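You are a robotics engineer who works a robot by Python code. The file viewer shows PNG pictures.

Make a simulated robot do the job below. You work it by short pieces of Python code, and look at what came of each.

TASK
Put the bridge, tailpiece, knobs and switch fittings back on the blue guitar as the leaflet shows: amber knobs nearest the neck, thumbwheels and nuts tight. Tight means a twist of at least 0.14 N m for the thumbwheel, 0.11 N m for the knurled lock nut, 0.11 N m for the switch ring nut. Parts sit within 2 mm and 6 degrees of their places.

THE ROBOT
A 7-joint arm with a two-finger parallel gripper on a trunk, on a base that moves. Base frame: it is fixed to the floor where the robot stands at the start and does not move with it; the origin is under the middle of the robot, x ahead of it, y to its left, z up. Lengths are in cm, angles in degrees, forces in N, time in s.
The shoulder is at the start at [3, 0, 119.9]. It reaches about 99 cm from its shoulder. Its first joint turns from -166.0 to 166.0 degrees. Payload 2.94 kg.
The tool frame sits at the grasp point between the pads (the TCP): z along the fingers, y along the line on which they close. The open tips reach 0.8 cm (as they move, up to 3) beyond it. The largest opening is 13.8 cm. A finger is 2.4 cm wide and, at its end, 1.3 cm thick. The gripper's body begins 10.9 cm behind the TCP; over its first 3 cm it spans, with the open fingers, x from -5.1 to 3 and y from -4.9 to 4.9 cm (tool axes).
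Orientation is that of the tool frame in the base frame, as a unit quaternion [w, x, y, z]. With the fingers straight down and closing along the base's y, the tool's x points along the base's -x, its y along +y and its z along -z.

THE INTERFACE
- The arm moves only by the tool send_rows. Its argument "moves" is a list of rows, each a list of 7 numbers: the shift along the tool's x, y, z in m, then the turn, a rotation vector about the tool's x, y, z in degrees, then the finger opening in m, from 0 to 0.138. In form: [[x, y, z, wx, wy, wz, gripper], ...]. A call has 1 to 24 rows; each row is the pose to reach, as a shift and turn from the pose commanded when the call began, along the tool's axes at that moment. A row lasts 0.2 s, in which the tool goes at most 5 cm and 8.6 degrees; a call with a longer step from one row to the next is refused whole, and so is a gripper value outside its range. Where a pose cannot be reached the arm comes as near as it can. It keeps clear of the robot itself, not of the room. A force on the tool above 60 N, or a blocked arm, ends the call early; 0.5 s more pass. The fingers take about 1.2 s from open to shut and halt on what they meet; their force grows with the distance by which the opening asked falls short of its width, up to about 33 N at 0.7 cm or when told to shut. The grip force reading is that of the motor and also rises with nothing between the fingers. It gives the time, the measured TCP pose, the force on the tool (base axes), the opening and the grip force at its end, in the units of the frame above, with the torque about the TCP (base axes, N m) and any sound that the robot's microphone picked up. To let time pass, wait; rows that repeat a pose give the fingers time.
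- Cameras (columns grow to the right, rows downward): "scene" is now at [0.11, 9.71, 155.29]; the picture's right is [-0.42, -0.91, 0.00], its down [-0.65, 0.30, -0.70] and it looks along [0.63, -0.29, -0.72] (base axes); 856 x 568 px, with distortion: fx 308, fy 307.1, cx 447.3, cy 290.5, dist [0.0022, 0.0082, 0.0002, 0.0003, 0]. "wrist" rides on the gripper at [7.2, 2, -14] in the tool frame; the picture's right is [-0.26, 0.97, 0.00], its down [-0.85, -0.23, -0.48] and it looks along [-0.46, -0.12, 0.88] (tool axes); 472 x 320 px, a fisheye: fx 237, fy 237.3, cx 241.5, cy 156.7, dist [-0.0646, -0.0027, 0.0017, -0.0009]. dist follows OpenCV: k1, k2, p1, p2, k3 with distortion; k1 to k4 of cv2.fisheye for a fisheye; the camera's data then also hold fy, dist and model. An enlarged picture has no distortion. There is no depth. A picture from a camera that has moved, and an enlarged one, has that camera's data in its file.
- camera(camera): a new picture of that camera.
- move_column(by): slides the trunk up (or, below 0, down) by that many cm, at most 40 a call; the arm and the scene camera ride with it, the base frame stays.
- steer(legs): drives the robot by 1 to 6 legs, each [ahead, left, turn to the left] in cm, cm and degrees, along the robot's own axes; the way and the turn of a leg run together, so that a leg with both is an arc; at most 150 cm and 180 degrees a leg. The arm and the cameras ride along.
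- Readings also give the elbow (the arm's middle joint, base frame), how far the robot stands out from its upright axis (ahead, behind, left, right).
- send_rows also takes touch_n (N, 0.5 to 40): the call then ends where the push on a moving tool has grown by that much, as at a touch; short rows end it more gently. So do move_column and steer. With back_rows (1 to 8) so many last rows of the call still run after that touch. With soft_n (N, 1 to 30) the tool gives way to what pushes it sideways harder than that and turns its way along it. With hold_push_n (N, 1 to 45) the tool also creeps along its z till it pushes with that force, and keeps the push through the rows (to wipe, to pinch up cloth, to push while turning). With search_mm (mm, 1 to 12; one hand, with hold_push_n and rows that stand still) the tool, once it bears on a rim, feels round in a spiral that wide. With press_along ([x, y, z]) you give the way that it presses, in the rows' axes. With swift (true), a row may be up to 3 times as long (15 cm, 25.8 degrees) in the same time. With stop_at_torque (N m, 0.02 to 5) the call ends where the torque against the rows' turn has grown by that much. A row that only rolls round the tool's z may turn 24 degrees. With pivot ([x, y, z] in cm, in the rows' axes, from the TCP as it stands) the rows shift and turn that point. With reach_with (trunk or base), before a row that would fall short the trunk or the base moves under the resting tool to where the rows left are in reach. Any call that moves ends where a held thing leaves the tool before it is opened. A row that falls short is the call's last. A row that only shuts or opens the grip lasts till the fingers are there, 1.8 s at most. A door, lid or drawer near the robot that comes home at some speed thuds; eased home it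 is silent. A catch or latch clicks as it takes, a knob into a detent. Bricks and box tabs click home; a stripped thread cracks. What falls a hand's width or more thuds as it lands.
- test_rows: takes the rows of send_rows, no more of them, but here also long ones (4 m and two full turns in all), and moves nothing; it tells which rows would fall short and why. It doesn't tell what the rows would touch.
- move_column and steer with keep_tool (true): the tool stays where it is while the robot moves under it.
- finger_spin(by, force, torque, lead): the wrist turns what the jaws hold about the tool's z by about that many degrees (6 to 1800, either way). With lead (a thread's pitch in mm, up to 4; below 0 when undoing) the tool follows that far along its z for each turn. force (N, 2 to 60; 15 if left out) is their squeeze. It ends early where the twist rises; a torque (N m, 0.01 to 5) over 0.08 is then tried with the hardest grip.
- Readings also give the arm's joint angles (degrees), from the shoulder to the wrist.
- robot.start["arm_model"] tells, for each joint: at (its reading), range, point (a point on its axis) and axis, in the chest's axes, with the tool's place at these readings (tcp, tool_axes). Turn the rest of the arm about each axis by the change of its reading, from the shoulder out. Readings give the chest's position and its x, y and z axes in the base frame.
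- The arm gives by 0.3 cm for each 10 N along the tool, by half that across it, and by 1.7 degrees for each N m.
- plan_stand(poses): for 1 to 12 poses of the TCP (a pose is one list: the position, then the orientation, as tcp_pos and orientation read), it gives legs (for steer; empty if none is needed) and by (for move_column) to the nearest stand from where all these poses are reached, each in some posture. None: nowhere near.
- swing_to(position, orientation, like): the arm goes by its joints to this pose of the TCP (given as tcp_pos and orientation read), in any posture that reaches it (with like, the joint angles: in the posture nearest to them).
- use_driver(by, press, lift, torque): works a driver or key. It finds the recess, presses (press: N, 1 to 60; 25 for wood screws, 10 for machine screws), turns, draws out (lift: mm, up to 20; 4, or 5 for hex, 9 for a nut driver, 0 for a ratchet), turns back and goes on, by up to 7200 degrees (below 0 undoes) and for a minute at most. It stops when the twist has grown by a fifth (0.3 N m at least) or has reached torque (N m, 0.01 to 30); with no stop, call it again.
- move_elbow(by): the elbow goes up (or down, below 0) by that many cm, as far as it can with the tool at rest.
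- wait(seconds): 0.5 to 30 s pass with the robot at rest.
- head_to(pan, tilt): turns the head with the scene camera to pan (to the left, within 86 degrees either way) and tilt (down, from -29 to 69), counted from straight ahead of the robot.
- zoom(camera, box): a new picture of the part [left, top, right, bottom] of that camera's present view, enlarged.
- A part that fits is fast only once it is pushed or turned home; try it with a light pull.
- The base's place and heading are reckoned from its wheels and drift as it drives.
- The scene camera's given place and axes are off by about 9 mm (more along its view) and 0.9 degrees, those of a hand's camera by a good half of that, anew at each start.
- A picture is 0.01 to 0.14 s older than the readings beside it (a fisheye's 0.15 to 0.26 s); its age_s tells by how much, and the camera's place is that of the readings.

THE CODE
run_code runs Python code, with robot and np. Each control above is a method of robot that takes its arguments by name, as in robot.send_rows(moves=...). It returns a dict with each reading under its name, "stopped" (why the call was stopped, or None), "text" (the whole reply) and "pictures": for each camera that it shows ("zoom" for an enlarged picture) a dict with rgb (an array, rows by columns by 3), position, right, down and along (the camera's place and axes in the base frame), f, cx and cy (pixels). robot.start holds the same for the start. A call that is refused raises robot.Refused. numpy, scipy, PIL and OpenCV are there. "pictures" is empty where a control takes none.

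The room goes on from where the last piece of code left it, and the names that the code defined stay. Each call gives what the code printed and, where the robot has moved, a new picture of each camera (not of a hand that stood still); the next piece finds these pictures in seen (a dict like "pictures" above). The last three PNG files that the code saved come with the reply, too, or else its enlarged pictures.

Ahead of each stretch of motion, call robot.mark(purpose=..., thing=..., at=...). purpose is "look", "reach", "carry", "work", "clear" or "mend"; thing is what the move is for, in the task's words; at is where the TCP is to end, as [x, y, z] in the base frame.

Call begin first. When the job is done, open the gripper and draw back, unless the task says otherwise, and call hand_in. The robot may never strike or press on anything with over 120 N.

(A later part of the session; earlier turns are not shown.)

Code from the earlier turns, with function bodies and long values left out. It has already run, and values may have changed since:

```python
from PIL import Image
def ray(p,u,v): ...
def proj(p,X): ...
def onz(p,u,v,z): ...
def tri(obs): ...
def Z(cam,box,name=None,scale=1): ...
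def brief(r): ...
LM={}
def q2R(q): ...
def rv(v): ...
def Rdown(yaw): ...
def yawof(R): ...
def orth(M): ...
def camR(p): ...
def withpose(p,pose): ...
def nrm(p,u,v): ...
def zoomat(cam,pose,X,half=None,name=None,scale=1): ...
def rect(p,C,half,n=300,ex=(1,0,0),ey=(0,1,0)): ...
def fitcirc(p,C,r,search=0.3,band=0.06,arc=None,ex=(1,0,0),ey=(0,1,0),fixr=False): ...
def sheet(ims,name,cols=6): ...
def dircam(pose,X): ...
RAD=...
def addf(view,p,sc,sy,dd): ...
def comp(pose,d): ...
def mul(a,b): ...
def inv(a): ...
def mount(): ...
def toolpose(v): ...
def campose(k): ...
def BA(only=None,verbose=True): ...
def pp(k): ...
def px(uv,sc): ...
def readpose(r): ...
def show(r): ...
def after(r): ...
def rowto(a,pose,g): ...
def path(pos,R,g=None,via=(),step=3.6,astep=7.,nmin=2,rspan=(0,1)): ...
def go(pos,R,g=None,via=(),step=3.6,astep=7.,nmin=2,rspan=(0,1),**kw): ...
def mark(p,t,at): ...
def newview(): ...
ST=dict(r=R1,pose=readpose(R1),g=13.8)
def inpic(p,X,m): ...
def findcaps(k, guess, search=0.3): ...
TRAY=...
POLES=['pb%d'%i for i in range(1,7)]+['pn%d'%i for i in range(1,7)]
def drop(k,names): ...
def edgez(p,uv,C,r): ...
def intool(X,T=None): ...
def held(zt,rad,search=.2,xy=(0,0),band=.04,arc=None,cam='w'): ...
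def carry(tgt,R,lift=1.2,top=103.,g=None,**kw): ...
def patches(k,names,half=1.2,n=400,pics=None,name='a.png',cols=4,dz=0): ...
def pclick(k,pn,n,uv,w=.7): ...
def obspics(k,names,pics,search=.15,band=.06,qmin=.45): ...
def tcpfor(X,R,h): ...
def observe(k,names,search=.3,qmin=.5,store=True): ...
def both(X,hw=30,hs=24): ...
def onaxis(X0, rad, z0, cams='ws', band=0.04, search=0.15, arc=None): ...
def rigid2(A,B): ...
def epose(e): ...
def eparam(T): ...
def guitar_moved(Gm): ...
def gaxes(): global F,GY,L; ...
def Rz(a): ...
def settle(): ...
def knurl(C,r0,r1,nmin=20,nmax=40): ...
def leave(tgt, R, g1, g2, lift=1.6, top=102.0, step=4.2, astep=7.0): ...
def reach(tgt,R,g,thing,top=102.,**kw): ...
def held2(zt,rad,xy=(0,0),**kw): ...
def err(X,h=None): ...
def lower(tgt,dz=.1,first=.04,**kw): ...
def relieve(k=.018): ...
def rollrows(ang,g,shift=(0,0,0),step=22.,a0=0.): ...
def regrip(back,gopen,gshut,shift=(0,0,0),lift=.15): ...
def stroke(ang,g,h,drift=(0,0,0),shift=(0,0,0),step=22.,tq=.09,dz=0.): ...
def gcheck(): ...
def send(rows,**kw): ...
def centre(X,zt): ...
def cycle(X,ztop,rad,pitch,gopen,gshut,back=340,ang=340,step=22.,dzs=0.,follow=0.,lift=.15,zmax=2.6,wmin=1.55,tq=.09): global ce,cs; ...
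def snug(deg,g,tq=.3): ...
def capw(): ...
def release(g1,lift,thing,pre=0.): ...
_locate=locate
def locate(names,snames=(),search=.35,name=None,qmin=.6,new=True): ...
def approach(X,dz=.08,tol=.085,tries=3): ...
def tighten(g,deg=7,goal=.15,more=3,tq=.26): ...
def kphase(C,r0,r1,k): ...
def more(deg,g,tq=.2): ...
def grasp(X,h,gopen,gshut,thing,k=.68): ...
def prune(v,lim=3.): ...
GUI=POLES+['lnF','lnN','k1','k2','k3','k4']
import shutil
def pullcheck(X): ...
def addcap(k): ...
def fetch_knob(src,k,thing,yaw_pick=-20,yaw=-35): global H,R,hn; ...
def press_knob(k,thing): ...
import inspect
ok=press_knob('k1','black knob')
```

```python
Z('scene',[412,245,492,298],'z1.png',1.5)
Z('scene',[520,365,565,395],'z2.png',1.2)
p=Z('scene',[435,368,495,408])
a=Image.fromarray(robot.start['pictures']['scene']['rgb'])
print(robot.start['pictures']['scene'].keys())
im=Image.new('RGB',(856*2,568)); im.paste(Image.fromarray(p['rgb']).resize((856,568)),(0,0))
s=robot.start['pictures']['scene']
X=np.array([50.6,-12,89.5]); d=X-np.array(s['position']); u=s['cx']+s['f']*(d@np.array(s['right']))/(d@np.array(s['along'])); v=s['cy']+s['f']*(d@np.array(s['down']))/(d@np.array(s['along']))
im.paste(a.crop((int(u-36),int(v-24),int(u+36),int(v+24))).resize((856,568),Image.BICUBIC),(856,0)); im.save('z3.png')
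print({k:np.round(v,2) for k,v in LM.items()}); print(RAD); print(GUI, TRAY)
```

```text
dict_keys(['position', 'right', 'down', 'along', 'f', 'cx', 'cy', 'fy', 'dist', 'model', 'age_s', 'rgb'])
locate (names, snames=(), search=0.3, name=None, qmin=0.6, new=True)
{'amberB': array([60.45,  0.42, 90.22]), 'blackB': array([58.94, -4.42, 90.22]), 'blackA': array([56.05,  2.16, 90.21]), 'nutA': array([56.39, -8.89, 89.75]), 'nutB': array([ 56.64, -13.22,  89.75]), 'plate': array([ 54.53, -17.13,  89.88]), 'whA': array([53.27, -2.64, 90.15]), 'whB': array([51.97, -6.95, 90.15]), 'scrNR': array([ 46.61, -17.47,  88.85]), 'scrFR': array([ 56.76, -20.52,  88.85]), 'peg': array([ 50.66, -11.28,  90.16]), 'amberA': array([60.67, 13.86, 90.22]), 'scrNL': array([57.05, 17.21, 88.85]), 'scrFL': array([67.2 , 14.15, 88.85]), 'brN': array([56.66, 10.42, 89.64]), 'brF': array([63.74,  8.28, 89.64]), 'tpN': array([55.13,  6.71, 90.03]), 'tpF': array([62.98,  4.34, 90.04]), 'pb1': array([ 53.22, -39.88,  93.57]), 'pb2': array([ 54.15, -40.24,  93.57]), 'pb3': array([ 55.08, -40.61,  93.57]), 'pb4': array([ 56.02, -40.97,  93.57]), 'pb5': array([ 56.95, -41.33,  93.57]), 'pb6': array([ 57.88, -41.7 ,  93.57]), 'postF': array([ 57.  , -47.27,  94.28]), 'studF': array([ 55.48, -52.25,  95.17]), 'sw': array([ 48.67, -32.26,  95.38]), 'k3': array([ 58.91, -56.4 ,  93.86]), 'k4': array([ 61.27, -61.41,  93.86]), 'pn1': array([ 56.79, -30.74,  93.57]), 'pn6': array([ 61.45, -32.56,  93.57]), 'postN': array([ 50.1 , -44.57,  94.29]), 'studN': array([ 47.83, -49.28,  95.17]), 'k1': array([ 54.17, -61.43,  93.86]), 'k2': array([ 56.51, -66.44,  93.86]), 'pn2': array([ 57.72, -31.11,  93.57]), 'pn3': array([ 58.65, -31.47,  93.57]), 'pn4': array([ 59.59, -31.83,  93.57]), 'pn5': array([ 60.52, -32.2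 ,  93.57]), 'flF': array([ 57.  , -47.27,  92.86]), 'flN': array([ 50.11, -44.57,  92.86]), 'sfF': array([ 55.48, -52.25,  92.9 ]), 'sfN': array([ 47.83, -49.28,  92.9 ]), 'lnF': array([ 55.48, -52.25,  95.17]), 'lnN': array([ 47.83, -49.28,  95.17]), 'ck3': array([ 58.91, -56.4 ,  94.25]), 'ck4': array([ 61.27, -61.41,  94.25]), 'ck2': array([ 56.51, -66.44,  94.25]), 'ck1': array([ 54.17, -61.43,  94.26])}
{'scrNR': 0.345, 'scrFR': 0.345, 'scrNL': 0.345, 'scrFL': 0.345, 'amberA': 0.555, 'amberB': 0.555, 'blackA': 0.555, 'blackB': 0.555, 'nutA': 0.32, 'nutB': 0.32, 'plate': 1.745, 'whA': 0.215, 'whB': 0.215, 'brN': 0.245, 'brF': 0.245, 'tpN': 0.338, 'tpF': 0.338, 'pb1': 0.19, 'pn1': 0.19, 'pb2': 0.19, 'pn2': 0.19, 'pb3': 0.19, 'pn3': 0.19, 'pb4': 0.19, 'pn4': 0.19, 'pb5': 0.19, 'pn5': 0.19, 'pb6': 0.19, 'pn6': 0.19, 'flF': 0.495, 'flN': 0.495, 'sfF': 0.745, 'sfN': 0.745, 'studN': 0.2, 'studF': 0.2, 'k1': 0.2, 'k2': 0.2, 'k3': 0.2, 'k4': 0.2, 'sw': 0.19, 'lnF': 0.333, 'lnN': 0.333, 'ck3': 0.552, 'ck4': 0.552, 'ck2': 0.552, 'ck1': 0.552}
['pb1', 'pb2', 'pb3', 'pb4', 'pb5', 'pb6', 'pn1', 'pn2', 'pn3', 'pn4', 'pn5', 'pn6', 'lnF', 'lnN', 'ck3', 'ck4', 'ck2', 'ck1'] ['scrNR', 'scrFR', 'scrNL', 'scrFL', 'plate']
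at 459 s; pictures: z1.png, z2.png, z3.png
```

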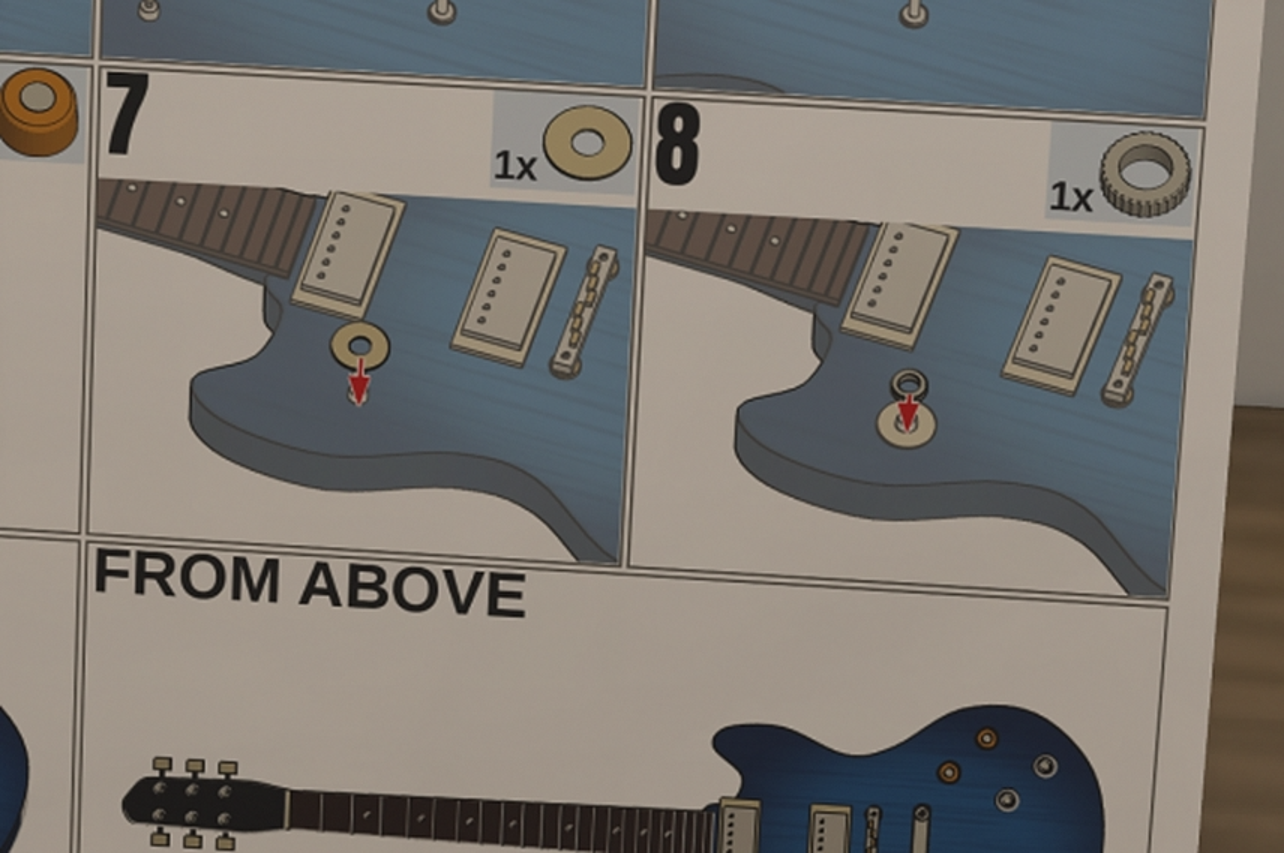

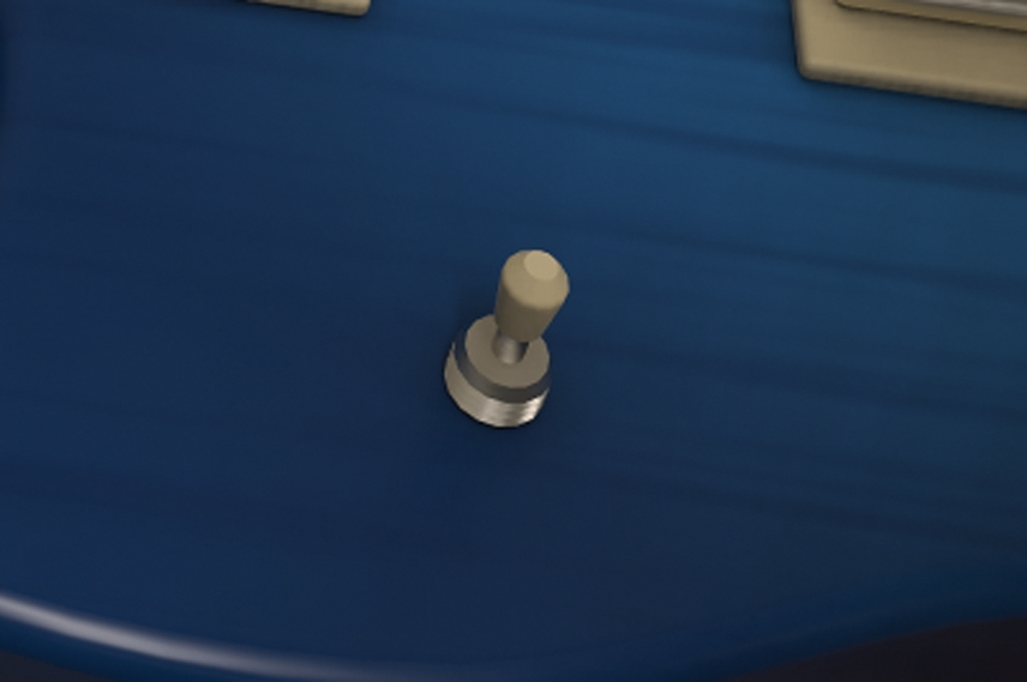

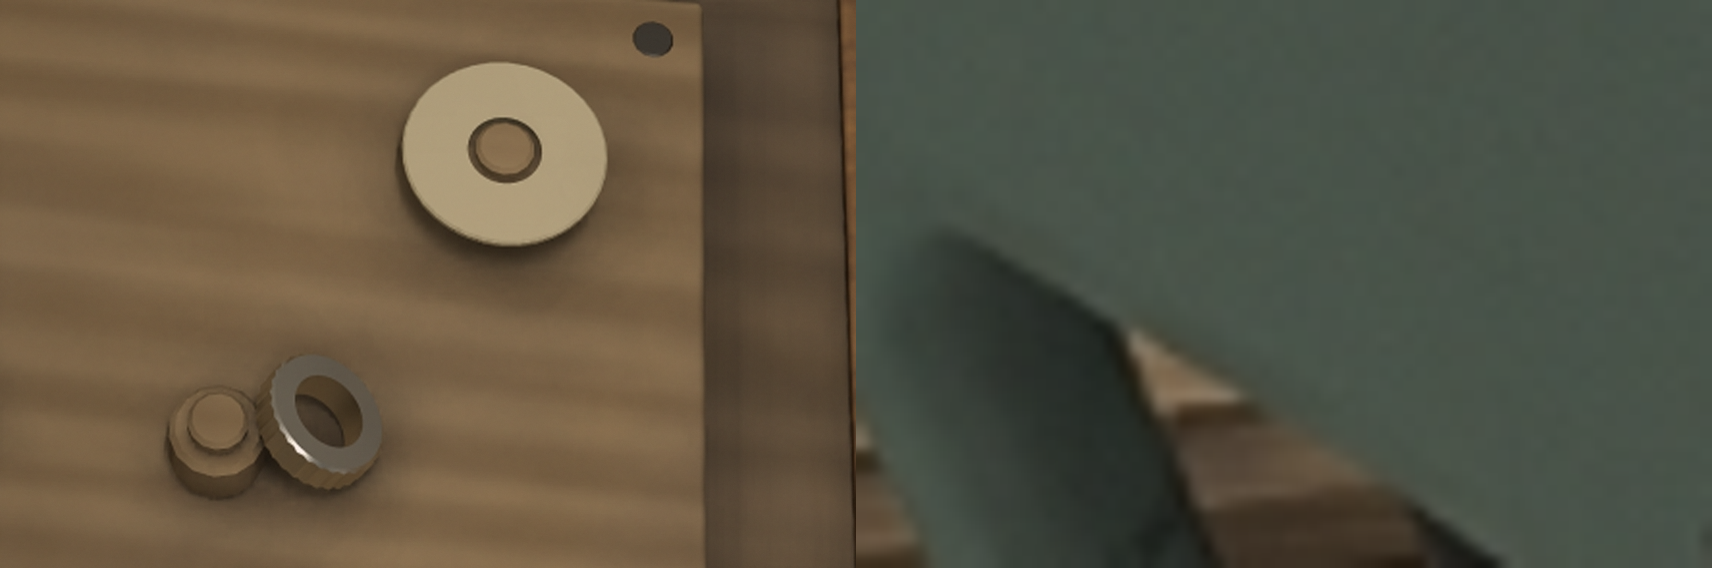

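```python
pose=campose('s114'); print(pose[0])
p=zoomat('scene',pose,LM['sw']-[0,0,1.3],40)
d=LM['sw']-pose[0]; a=np.degrees(np.arctan2(d[1],d[0])); ims=[]
Xb,rb,q,vis=fitcirc(p,np.r_[LM['sw'][:2],92.69],.58,search=.25,band=.05,arc=[(a+95,a+265)]); print('base',Xb,rb,q); ims.append(('base',vis))
Xt,rt,q,vis=fitcirc(p,LM['sw'],.19,search=.15,band=.03); print('tip',Xt,rt,q); ims.append(('tip',vis))
Xm,rm,q,vis=fitcirc(p,np.r_[LM['sw'][:2],93.4],.47,search=.2,band=.04,arc=[(a+50,a+310)]); print('top',Xm,rm,q); ims.append(('top',vis))
for X in (Xt,Xm):
    dd=X-pose[0]; h=dd[:2]/np.linalg.norm(dd[:2]); t=((Xb-pose[0])[:2]@h)/np.linalg.norm(dd[:2]); print(pose[0]+t*dd)
sheet(ims,'a.png')
import os,glob
fs=sorted(glob.glob('*.png'),key=os.path.getmtime); print(len(fs),fs[:40])
```

```text
[ 16.346  -2.788 156.244]
base [ 48.687 -32.318  92.69 ] 0.598855258928892 1.0
tip [ 48.668 -32.296  95.378] 0.20303457933896063 1.0
top [ 48.7   -32.328  93.4  ] 0.5014503648235278 1.0
[ 48.689 -32.316  95.338]
[ 48.688 -32.317  93.423]
6 ['c.png', 'b.png', 'z1.png', 'z2.png', 'z3.png', 'a.png']
at 459 s; pictures: a.png
```

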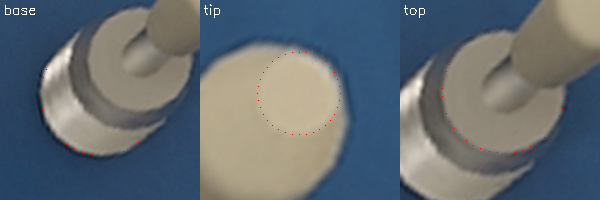

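```python
LM['sw']=np.array([48.688,-32.317,95.34]); RAD['sw']=.2
hp=np.array([0,0,2.72]); R=Rdown(-21)
tgt=tcpfor(LM['plate'],R,hp)+[0,0,1.0]
r=reach(tgt,R,4.7,'switch plate',top=101)
settle(); locate(TRAY,POLES+TRAY)
print(intool(LM['plate']))
both(np.array([50.6,-12.6,89.6]),45,24)
zoomat('wrist',campose('w'+ST['v']),LM['plate'],50,'c.png',1.5);
```

```text
t 462.5 stop None tcp [54.63, -17.14, 93.24] yaw -20.98 tilt [ 0.071 -0.246] F [0.3, 0.6, 0.9] T [0.01, -0.03, 0.02] w 4.65 0.1 q [-36.8, 33.5, -9.8, 114.9, 9.8, 32.3, 15.0] chest 119.92
    {"joints allow a turn about the tool's z of": [200.0, -250.0]}
settled F [-0.4, -0.34, -0.37] T [-0.02, -0.03, -0.02] w 4.65 0.1 
view 115 n 2 rms 0.28 TOOL [ 54.527 -17.169  93.122] yaw -20.98 tilt [ 0.098 -0.133] d [-0.093  0.001 -0.148  0.    -0.006  0.002]
view 115 n 2 rms 0.28 TOOL [ 54.528 -17.169  93.122] yaw -20.98 tilt [ 0.098 -0.133] d [-0.092  0.001 -0.148  0.    -0.006  0.002]
[0.021 0.044 3.246]
at 463 s; pictures: scene, wrist, b.png, c.png
```

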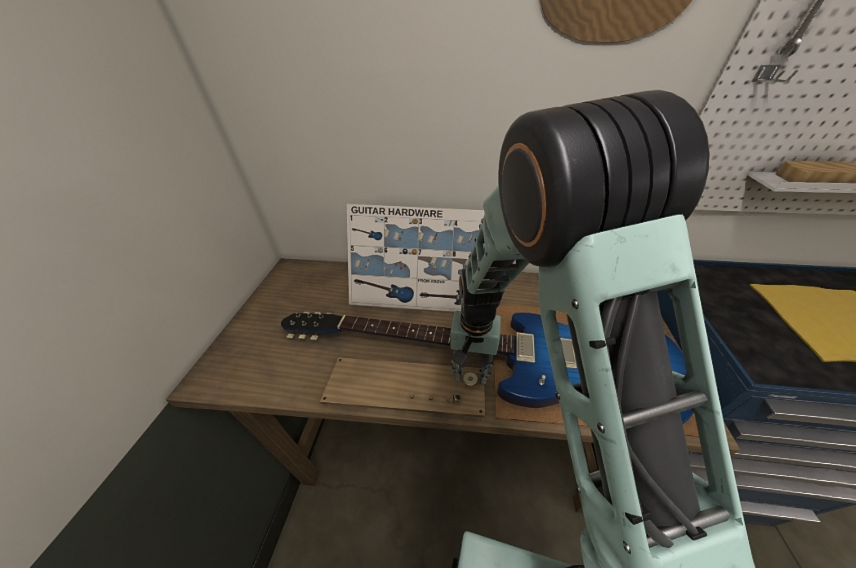

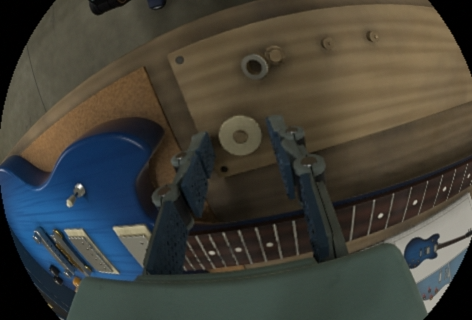

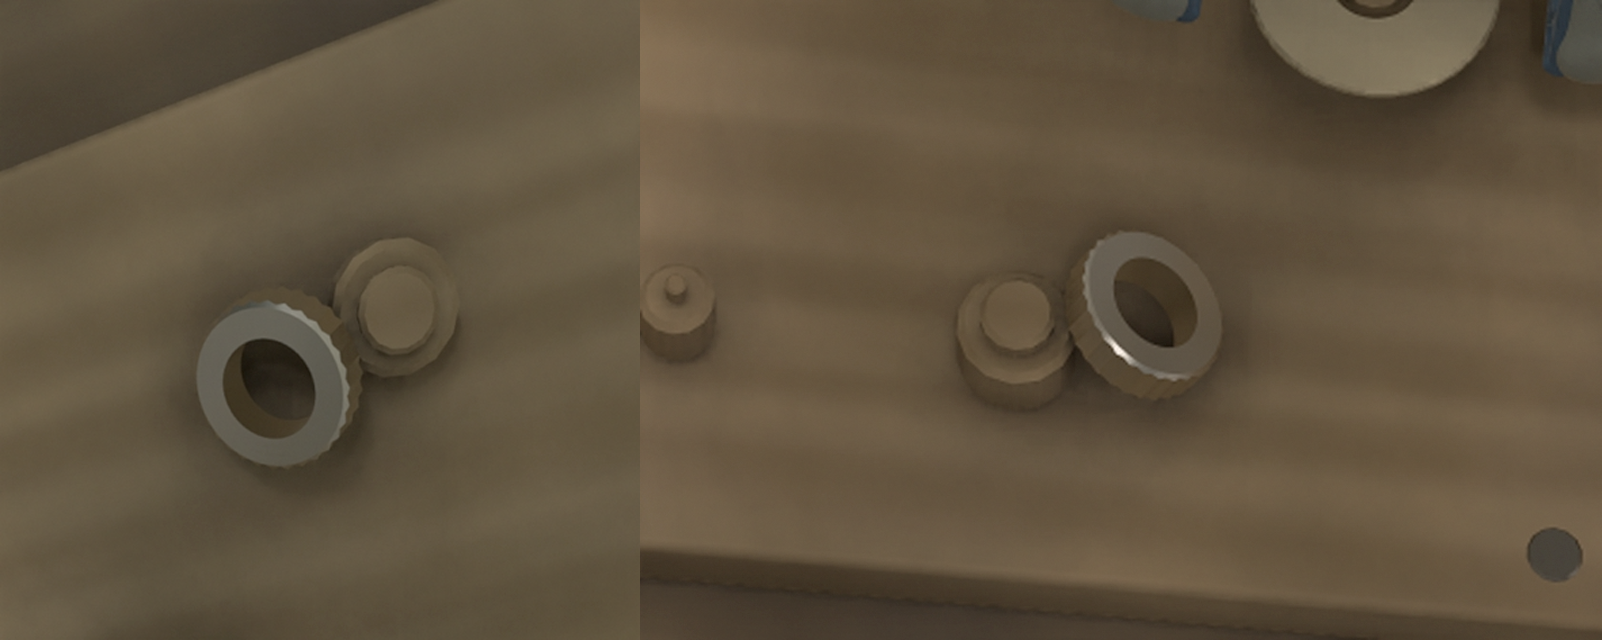

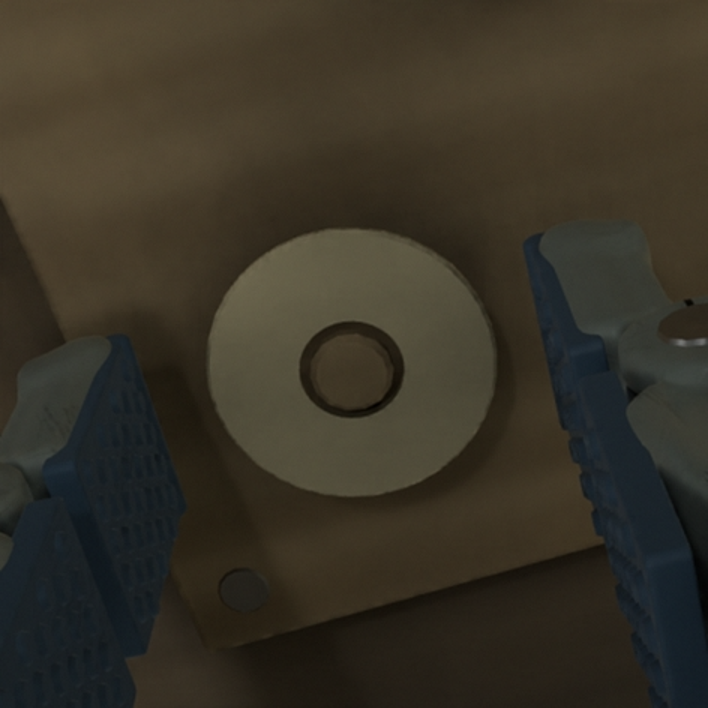

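```python
from scipy.optimize import least_squares
from scipy.ndimage import map_coordinates, gaussian_filter1d
from PIL import ImageDraw
C0=np.array([50.6,-13.0,89.8])
pw=zoomat('wrist',campose('w115'),C0,36); ps=zoomat('scene',campose('s115'),C0,40)
print({k:(v if k!='rgb' else v.shape) for k,v in pw.items()})
print({k:(v if k!='rgb' else v.shape) for k,v in ps.items()})
pp=zoomat('wrist',campose('w115'),LM['plate'],36)
print(fitcirc(pp,LM['plate'],.63,search=.1,band=.03)[:3]); print(fitcirc(pp,LM['plate'],1.745,search=.1,band=.04)[:3])
im=Image.new('RGB',(1400,700)); im.paste(Image.fromarray(pw['rgb']).resize((700,700)),(0,0)); im.paste(Image.fromarray(ps['rgb']).resize((700,700)),(700,0)); im.save('a.png')
```

```text
{'position': array([ 48.262, -12.606, 107.429]), 'right': array([ 0.575,  0.818, -0.001]), 'down': array([ 0.718, -0.504,  0.48 ]), 'along': array([ 0.392, -0.277, -0.877]), 'f': 1242.0, 'cx': 147.1, 'cy': 753.7, 'age_s': 0.204, 'rgb': (472, 472, 3)}
{'position': array([ 16.346,  -2.789, 156.249]), 'right': array([-0.208, -0.978,  0.008]), 'down': array([-0.665,  0.135, -0.735]), 'along': array([ 0.718, -0.158, -0.678]), 'f': 3297.6, 'cx': 323.9, 'cy': -853.3, 'age_s': 0.036, 'rgb': (569, 856, 3)}
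(array([ 54.563, -17.147,  89.876]), np.float64(0.6326987534061648), 1.0)
(array([ 54.54 , -17.126,  89.876]), np.float64(1.7549981783142903), 0.9444444444444444)
at 463 s; pictures: a.png
```

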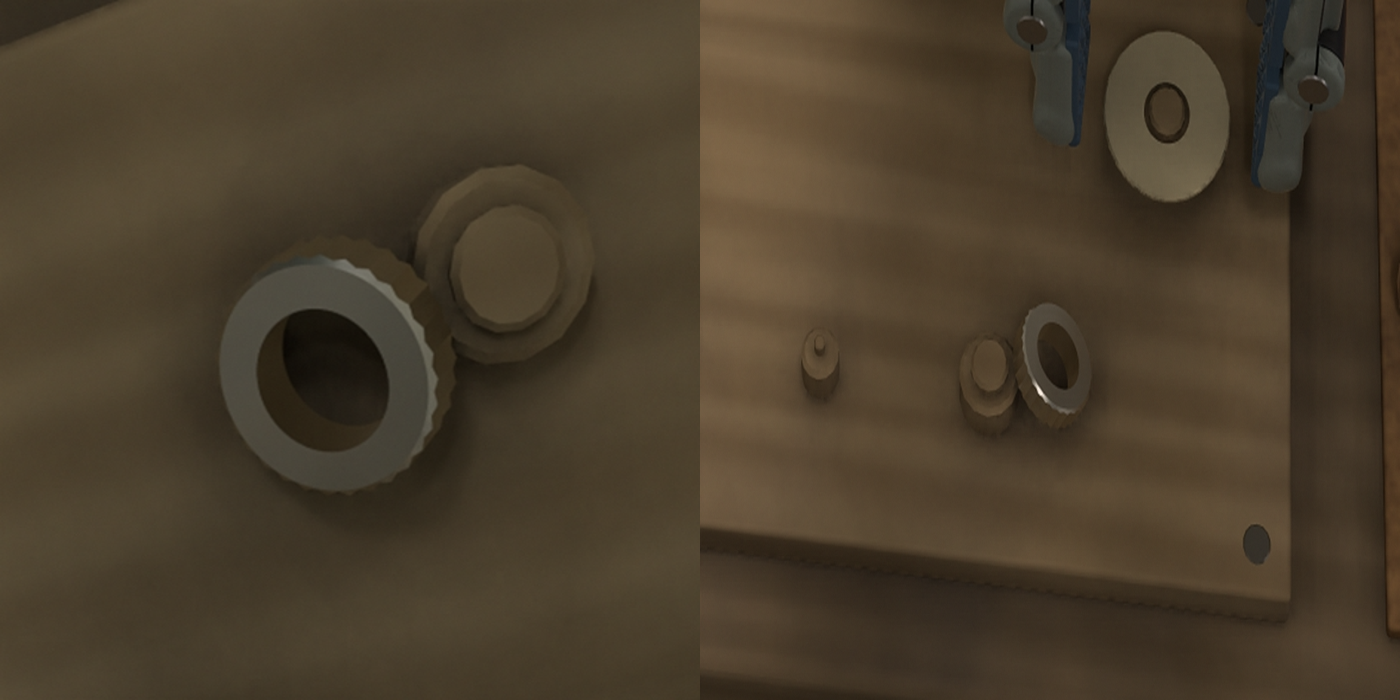

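```python
def prj(p,X):
    d=np.atleast_2d(X)-p['position']; z=d@p['along']; return np.c_[p['cx']+p['f']*(d@p['right'])/z,p['cy']+p['f']*(d@p['down'])/z]
def rayof(p,uv):
    uv=np.atleast_2d(uv); d=np.array(p['along'])+np.outer((uv[:,0]-p['cx'])/p['f'],p['right'])+np.outer((uv[:,1]-p['cy'])/p['f'],p['down']); return d/np.linalg.norm(d,axis=1)[:,None]
def basis(n):
    n=n/np.linalg.norm(n); e1=np.cross([0,1.,0],n); e1/=np.linalg.norm(e1); return e1,np.cross(n,e1),n
def edges3(p,C,n,r,band,sign=1,arc=None):
    e1,e2,n=basis(n); g=p['rgb'].astype(float)@[.1,.3,.6]; out=[]; rs=np.linspace(r-band,r+band,81)
    for a in np.radians(np.arange(0,360,5)):
        u=np.cos(a)*e1+np.sin(a)*e2
        if arc is not None and not arc(u): continue
        uv=prj(p,C+np.outer(rs,u)); v=map_coordinates(g,[uv[:,1],uv[:,0]],order=1); dv=gaussian_filter1d(v,.012/(rs[1]-rs[0]),order=1)
        dv=abs(dv) if sign==0 else dv*sign; i=np.argmax(dv)
        if 2<i<78: out.append(uv[i])
    return np.array(out)
def circ3(pics,C,n,r,bands=(.15,.08,.05),sign=1,fixr=False):
    for band in bands:
        E=[edges3(p,C,n,r,band,sign) for p in pics]
        def res(x):
            nn=np.r_[x[3:5],np.sqrt(1-x[3]**2-x[4]**2)]; o=[]
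            for p,e in zip(pics,E):
                d=rayof(p,e); t=((x[:3]-p['position'])@nn)/(d@nn); o.append(np.linalg.norm(p['position']+d*t[:,None]-x[:3],axis=1)-x[5])
            if fixr: o.append([(x[5]-fixr)*100])
            return np.concatenate(o)
        s=least_squares(res,np.r_[C,n[:2],r],loss='soft_l1',f_scale=.008); x=s.x; C=x[:3]; n=np.r_[x[3:5],np.sqrt(1-x[3]**2-x[4]**2)]; r=x[5]
    print('C',C,'n',n,'tilt %.2f az %.1f r %.3f med res %.4f'%(np.degrees(np.arccos(n[2])),np.degrees(np.arctan2(n[1],n[0])),r,np.median(abs(s.fun))))
    return C,n,r
def draw3(pics,circs,name='a.png',half=1.7,N=700):
    im=Image.new('RGB',(N*len(pics),N))
    for i,p in enumerate(pics):
        c=prj(p,circs[0][0])[0]; h=half*p['f']/((circs[0][0]-p['position'])@p['along']); k=N/(2*h)
        a=Image.fromarray(p['rgb']).transform((N,N),Image.AFFINE,(1/k,0,c[0]-h+.5,0,1/k,c[1]-h+.5),Image.BICUBIC); a=a.point(lambda v:min(255,int(v*1.6))); D=ImageDraw.Draw(a)
        for C,n,r in circs:
            e1,e2,n=basis(n); t=np.radians(np.arange(0,360,8))
            for u,v in (prj(p,C+r*(np.outer(np.cos(t),e1)+np.outer(np.sin(t),e2)))-c+h)*k: D.ellipse([u-1,v-1,u+1,v+1],fill=(255,0,0))
        im.paste(a,(i*N,0))
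    im.save(name)
uw=np.array([323,380])*472/700; us=np.array([(1058-700)*856/700,355*569/700])
A=np.zeros((3,3)); b=np.zeros(3)
for p,u in ((pw,uw),(ps,us)):
    d=rayof(p,u)[0]; M=np.eye(3)-np.outer(d,d); A+=M; b+=M@p['position']
C=np.linalg.solve(A,b); print(C)
Cn,nn,rn=circ3([pw,ps],C,np.array([-.1,-.45,.887]),.6)
_=circ3([pw],Cn,nn,rn,fixr=rn); _=circ3([ps],Cn,nn,rn,fixr=rn)
draw3([pw,ps],[(Cn,nn,rn),(Cn-.6*nn,nn,rn),(Cn-.06*nn,nn,1.05),(Cn-.54*nn,nn,1.05)])
```

```text
[ 50.509 -13.08   89.901]
C [ 50.519 -13.09   89.873] n [-0.027 -0.479  0.878] tilt 28.64 az -93.3 r 0.634 med res 0.0012
C [ 50.519 -13.09   89.87 ] n [-0.024 -0.479  0.878] tilt 28.65 az -92.8 r 0.634 med res 0.0010
C [ 50.499 -13.083  89.913] n [-0.028 -0.479  0.877] tilt 28.68 az -93.3 r 0.634 med res 0.0026
at 463 s; pictures: a.png
```

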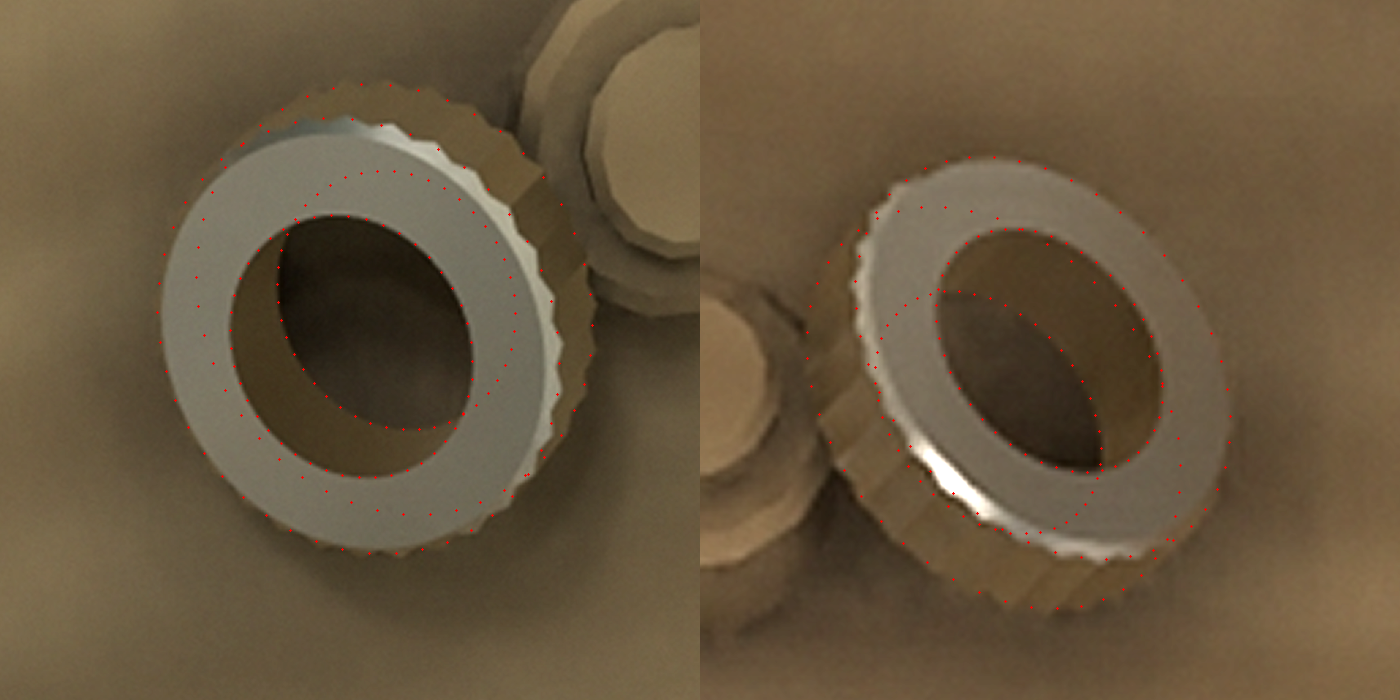

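```python
RING=(Cn.copy(),nn.copy(),rn)
r=grasp(LM['plate'],np.array([0,-.012,2.62]),4.7,3.08,'switch plate')
TRAY.remove('plate')
locate(TRAY,POLES+TRAY)
hp,vis=held(intool(LM['plate'])[2],.633,band=.03)
v=ST['v']; T=ST['pose']; C=T[0]+T[1]@hp
pw=zoomat('wrist',campose('w'+v),C,44); ps=zoomat('scene',campose('s'+v),C,40)
draw3([pw,ps],[(C,-T[1][:,2],.633),(C,-T[1][:,2],1.75)],half=3)
```

```text
t 464.3 stop None tcp [54.61, -17.2, 92.68] yaw -20.98 tilt [ 0.071 -0.246] F [-0.4, -0.5, 0.0] T [0.0, -0.01, 0.0] w 3.27 6.2 q [-36.6, 34.1, -9.6, 114.8, 9.9, 31.9, 14.9] chest 119.91
    {"joints allow a turn about the tool's z of": [200.0, -250.0]}
view 116 n 1 rms 0.16 TOOL [ 54.582 -17.187  92.679] yaw -20.98 tilt [ 0.067 -0.244] d [-0.028  0.013 -0.001  0.002  0.004 -0.004]
view 116 n 1 rms 0.16 TOOL [ 54.582 -17.187  92.679] yaw -20.98 tilt [ 0.067 -0.244] d [-0.028  0.013 -0.001  0.002  0.004 -0.004]
held [0.052 0.025 2.803] world [ 54.545 -17.157  89.876] r 0.633 q 1.00
at 464 s; pictures: scene, wrist, a.png
```

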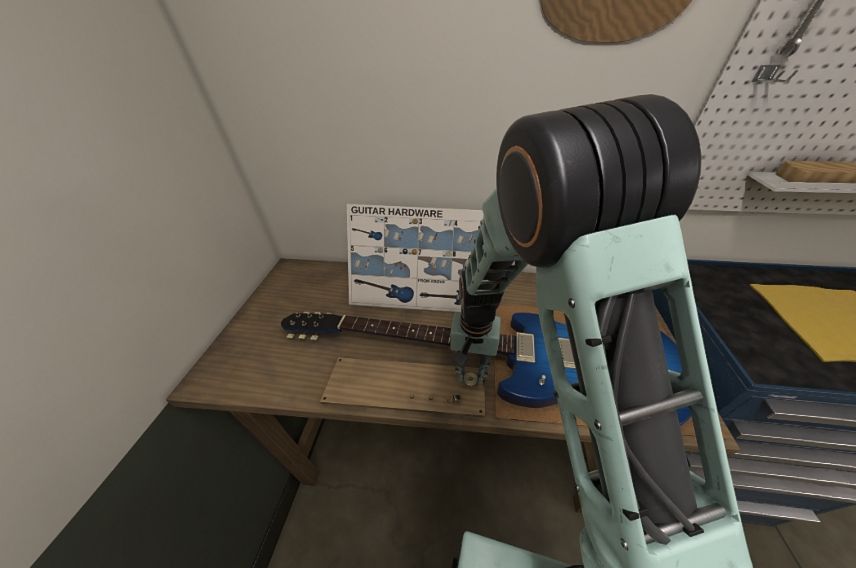

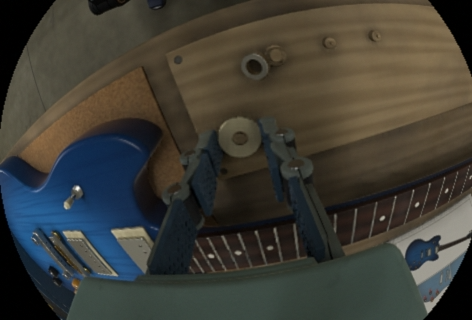

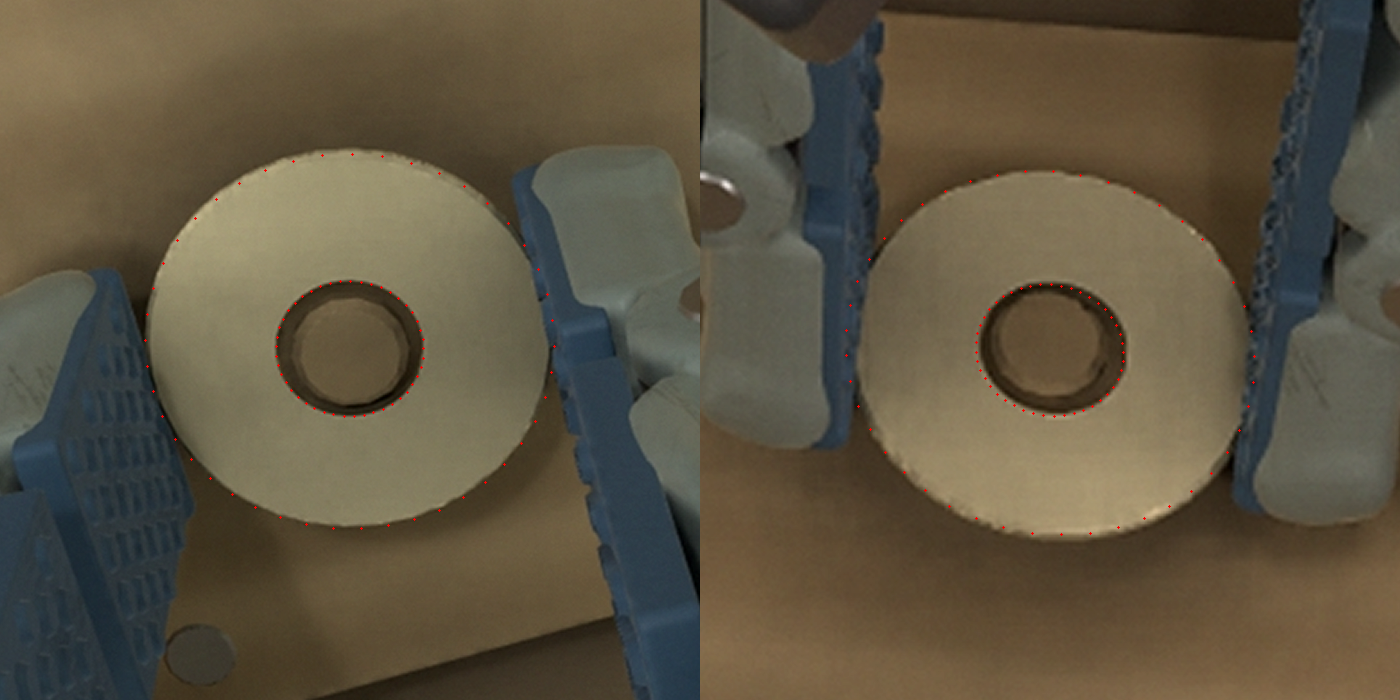

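```python
Cc,nc,rc=circ3([pw],C,np.array([0.01,0.01,1.]),.633,bands=(.06,.04),fixr=.633); print(intool(Cc))
Cc,nc,rc=circ3([pw],C,np.array([0.01,0.01,1.]),1.75,bands=(.06,.04),sign=-1,fixr=1.755); print(intool(Cc))
pp_=circ3([pp],LM['plate'],np.array([0.01,0.01,1.]),1.75,bands=(.06,.04),sign=-1,fixr=1.755)
pp_=circ3([pp],LM['plate'],np.array([0.01,0.01,1.]),.633,bands=(.06,.04),fixr=.633)
hp,vis=held(2.67,.633,band=.03)
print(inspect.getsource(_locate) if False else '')
```

```text
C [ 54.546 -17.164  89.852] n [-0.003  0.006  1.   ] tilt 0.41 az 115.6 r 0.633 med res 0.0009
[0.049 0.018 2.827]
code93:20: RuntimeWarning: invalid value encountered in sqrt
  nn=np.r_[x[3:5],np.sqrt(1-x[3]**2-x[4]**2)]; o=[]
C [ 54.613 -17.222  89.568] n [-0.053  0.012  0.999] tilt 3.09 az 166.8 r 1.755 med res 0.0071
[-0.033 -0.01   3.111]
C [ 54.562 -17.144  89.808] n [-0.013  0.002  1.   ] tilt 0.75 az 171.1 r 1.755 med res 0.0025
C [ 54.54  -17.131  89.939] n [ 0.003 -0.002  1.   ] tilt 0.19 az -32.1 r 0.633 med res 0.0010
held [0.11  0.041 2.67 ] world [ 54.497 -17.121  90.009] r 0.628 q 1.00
at 464 s; pictures: 1684_zoom.png
```

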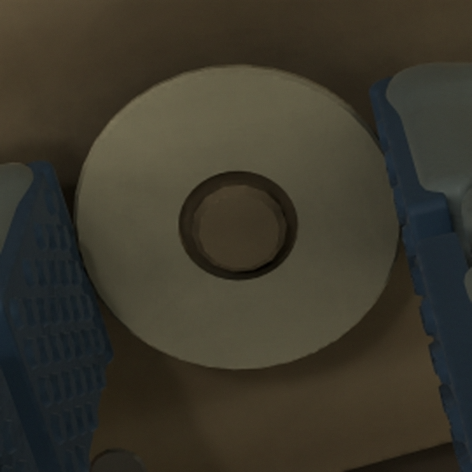

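```python
hp=np.array([.05,0.0,2.8]); H=hp+[0,0,.12]
R=Rdown(-21)
mark('carry','switch plate',tcpfor(np.r_[LM['sw'][:2],92.9],R,H))
r=carry(tcpfor(LM['sw']+[0,0,.7],R,H),R,lift=1.2,top=100.2,step=3.2)
settle(); locate(GUI,POLES+TRAY)
v=ST['v']; T=ST['pose']; C=T[0]+T[1]@hp
pw=zoomat('wrist',campose('w'+v),C,44); ps=zoomat('scene',campose('s'+v),C,40)
Cc,nc,rc=circ3([pw],C,-T[1][:,2],.633,bands=(.1,.04),fixr=.633); print(intool(Cc))
draw3([pw,ps],[(C,-T[1][:,2],.633),(C,-T[1][:,2],1.75),(LM['sw'],np.array([0,0,1.]),.2)],half=3); err(LM['sw'])
```

```text
t 467.0 stop None tcp [48.32, -32.6, 99.04] yaw -20.98 tilt [ 0.113 -0.021] F [-1.5, -0.4, -1.0] T [-0.01, 0.03, -0.01] w 3.27 6.5 q [-18.3, 22.2, -13.7, 121.3, 8.4, 37.3, -6.5] chest 119.92
    {"joints allow a turn about the tool's z of": [230.0, -230.0]}
settled F [0.17, 0.19, -0.42] T [-0.03, 0.0, -0.01] w 3.27 6.7 
view 117 n 6 rms 0.20 TOOL [ 48.444 -32.611  99.065] yaw -20.93 tilt [-0.003 -0.165] d [ 0.104 -0.031  0.015 -0.052 -0.017  0.157]
C [ 48.377 -32.607  96.265] n [-0.003  0.004  1.   ] tilt 0.31 az 125.1 r 0.633 med res 0.0013
[ 0.067 -0.013  2.8  ]
offset [-0.291 -0.284  0.805]
at 467 s; pictures: scene, wrist, a.png
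```

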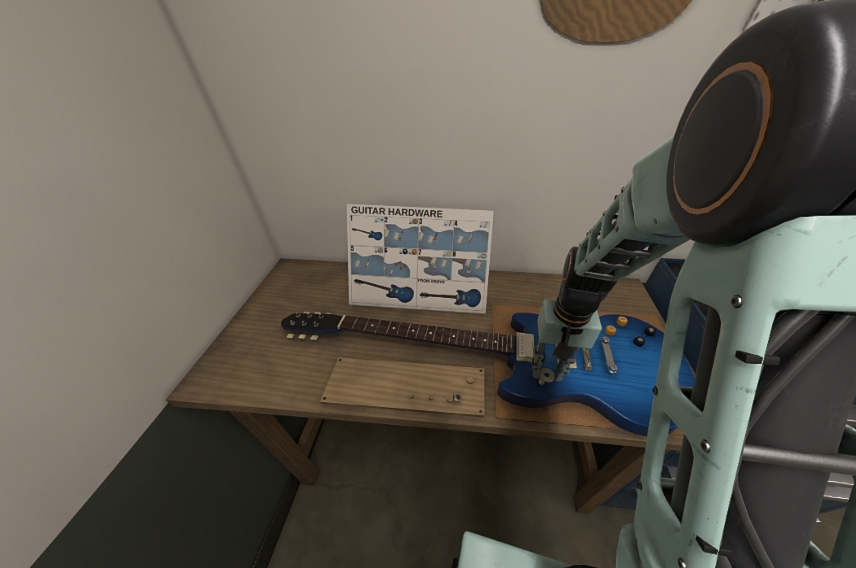

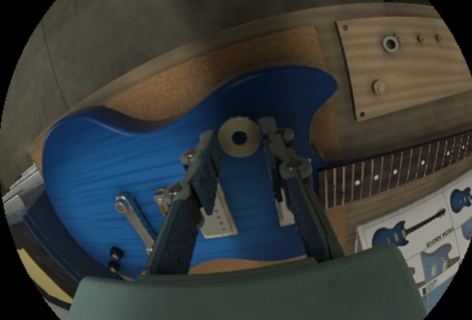

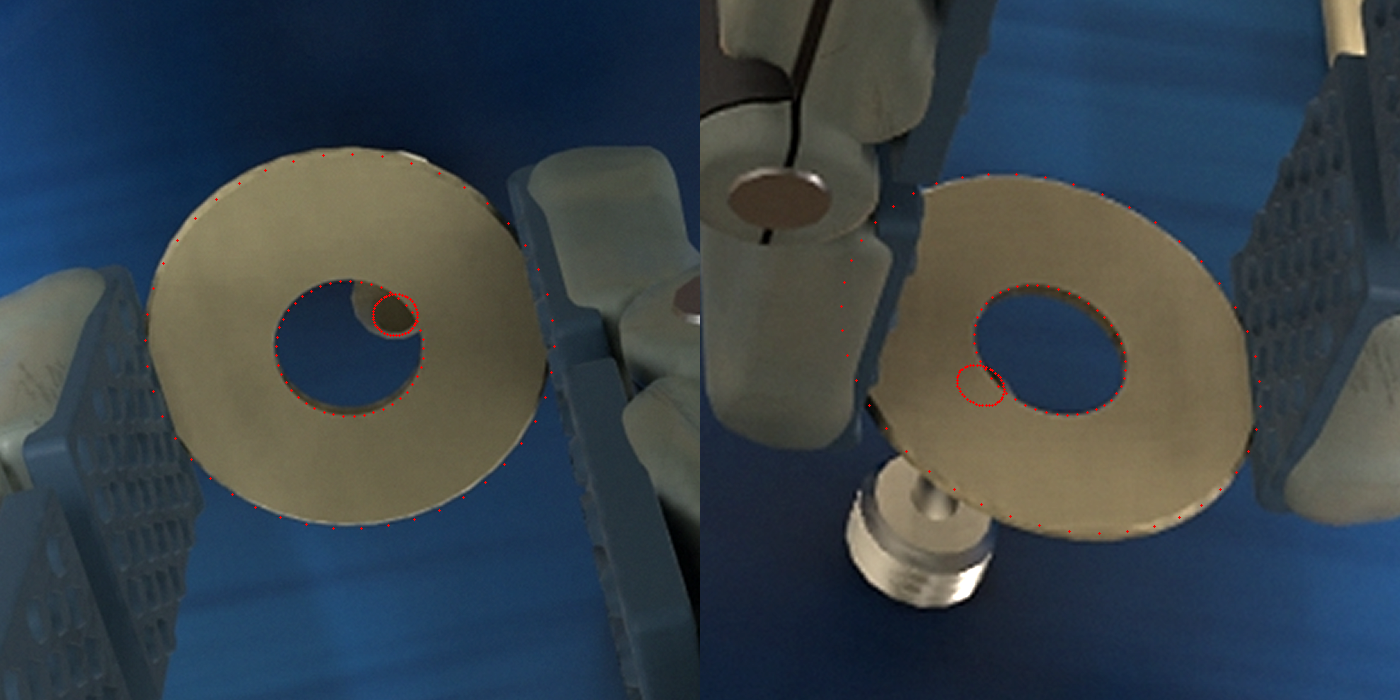

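```python
hp=np.array([.065,-.012,2.8]); H=hp+[0,0,.12]
ok=approach(LM['sw'],dz=.15,tol=.13); print(ok)
if ok:
    T=ST['pose']; B=np.r_[LM['sw'][:2],93.42]; d=tcpfor(B+[0,0,.3],T[1],H)-T[0]
    r=go(T[0]+d*[.85,.85,1],T[1],step=.4,touch_n=3); settle(); locate(GUI,POLES+TRAY); err(B)
v=ST['v']; T=ST['pose']; C=T[0]+T[1]@hp
pw=zoomat('wrist',campose('w'+v),C,44); ps=zoomat('scene',campose('s'+v),C,40)
Cc,nc,rc=circ3([pw],C,-T[1][:,2],.633,bands=(.05,.03),fixr=.633,sign=0); print(intool(Cc))
UP=np.array([0,0,1.])
draw3([pw,ps],[(C,-T[1][:,2],.633),(C,-T[1][:,2],1.75),(LM['sw'],UP,.2),(np.r_[LM['sw'][:2],93.42],UP,.5)],half=2.5)
```

```text
t 468.4 stop None tcp [48.78, -32.36, 98.38] yaw -20.98 tilt [-0.071  0.246] F [-0.7, -0.3, -0.1] T [0.01, 0.04, -0.01] w 3.27 6.5 q [-18.0, 23.4, -13.1, 121.0, 9.2, 36.6, -6.7] chest 119.92
    {"joints allow a turn about the tool's z of": [230.0, -230.0]}
settled F [0.16, -0.19, 0.4] T [0.01, 0.01, 0.02] w 3.27 6.0 
view 118 n 5 rms 0.27 TOOL [ 48.803 -32.287  98.342] yaw -20.95 tilt [-0.029  0.328] d [ 0.023  0.053 -0.068  0.082 -0.042  0.028]
offset [0.049 0.059 0.083]
True
t 470.5 stop None tcp [48.93, -32.26, 96.47] yaw -20.98 tilt [-0.071  0.246] F [-0.2, 0.8, 0.4] T [-0.02, -0.01, -0.02] w 3.27 6.3 q [-17.4, 25.8, -12.3, 121.1, 10.1, 34.0, -7.4] chest 119.92
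    {"joints allow a turn about the tool's z of": [230.0, -230.0]}
settled F [0.08, 0.05, -0.28] T [-0.02, 0.0, 0.02] w 3.27 6.7 
view 119 n 7 rms 0.15 TOOL [ 48.949 -32.239  96.558] yaw -20.87 tilt [0.091 0.306] d [ 0.039 -0.009  0.068 -0.032 -0.028 -0.001]
offset [0.2   0.105 0.218]
C [ 48.917 -32.234  93.665] n [-0.033 -0.016  0.999] tilt 2.13 az -154.1 r 0.633 med res 0.0035
[ 0.03  -0.023  2.893]
at 471 s; pictures: scene, wrist, a.png
```

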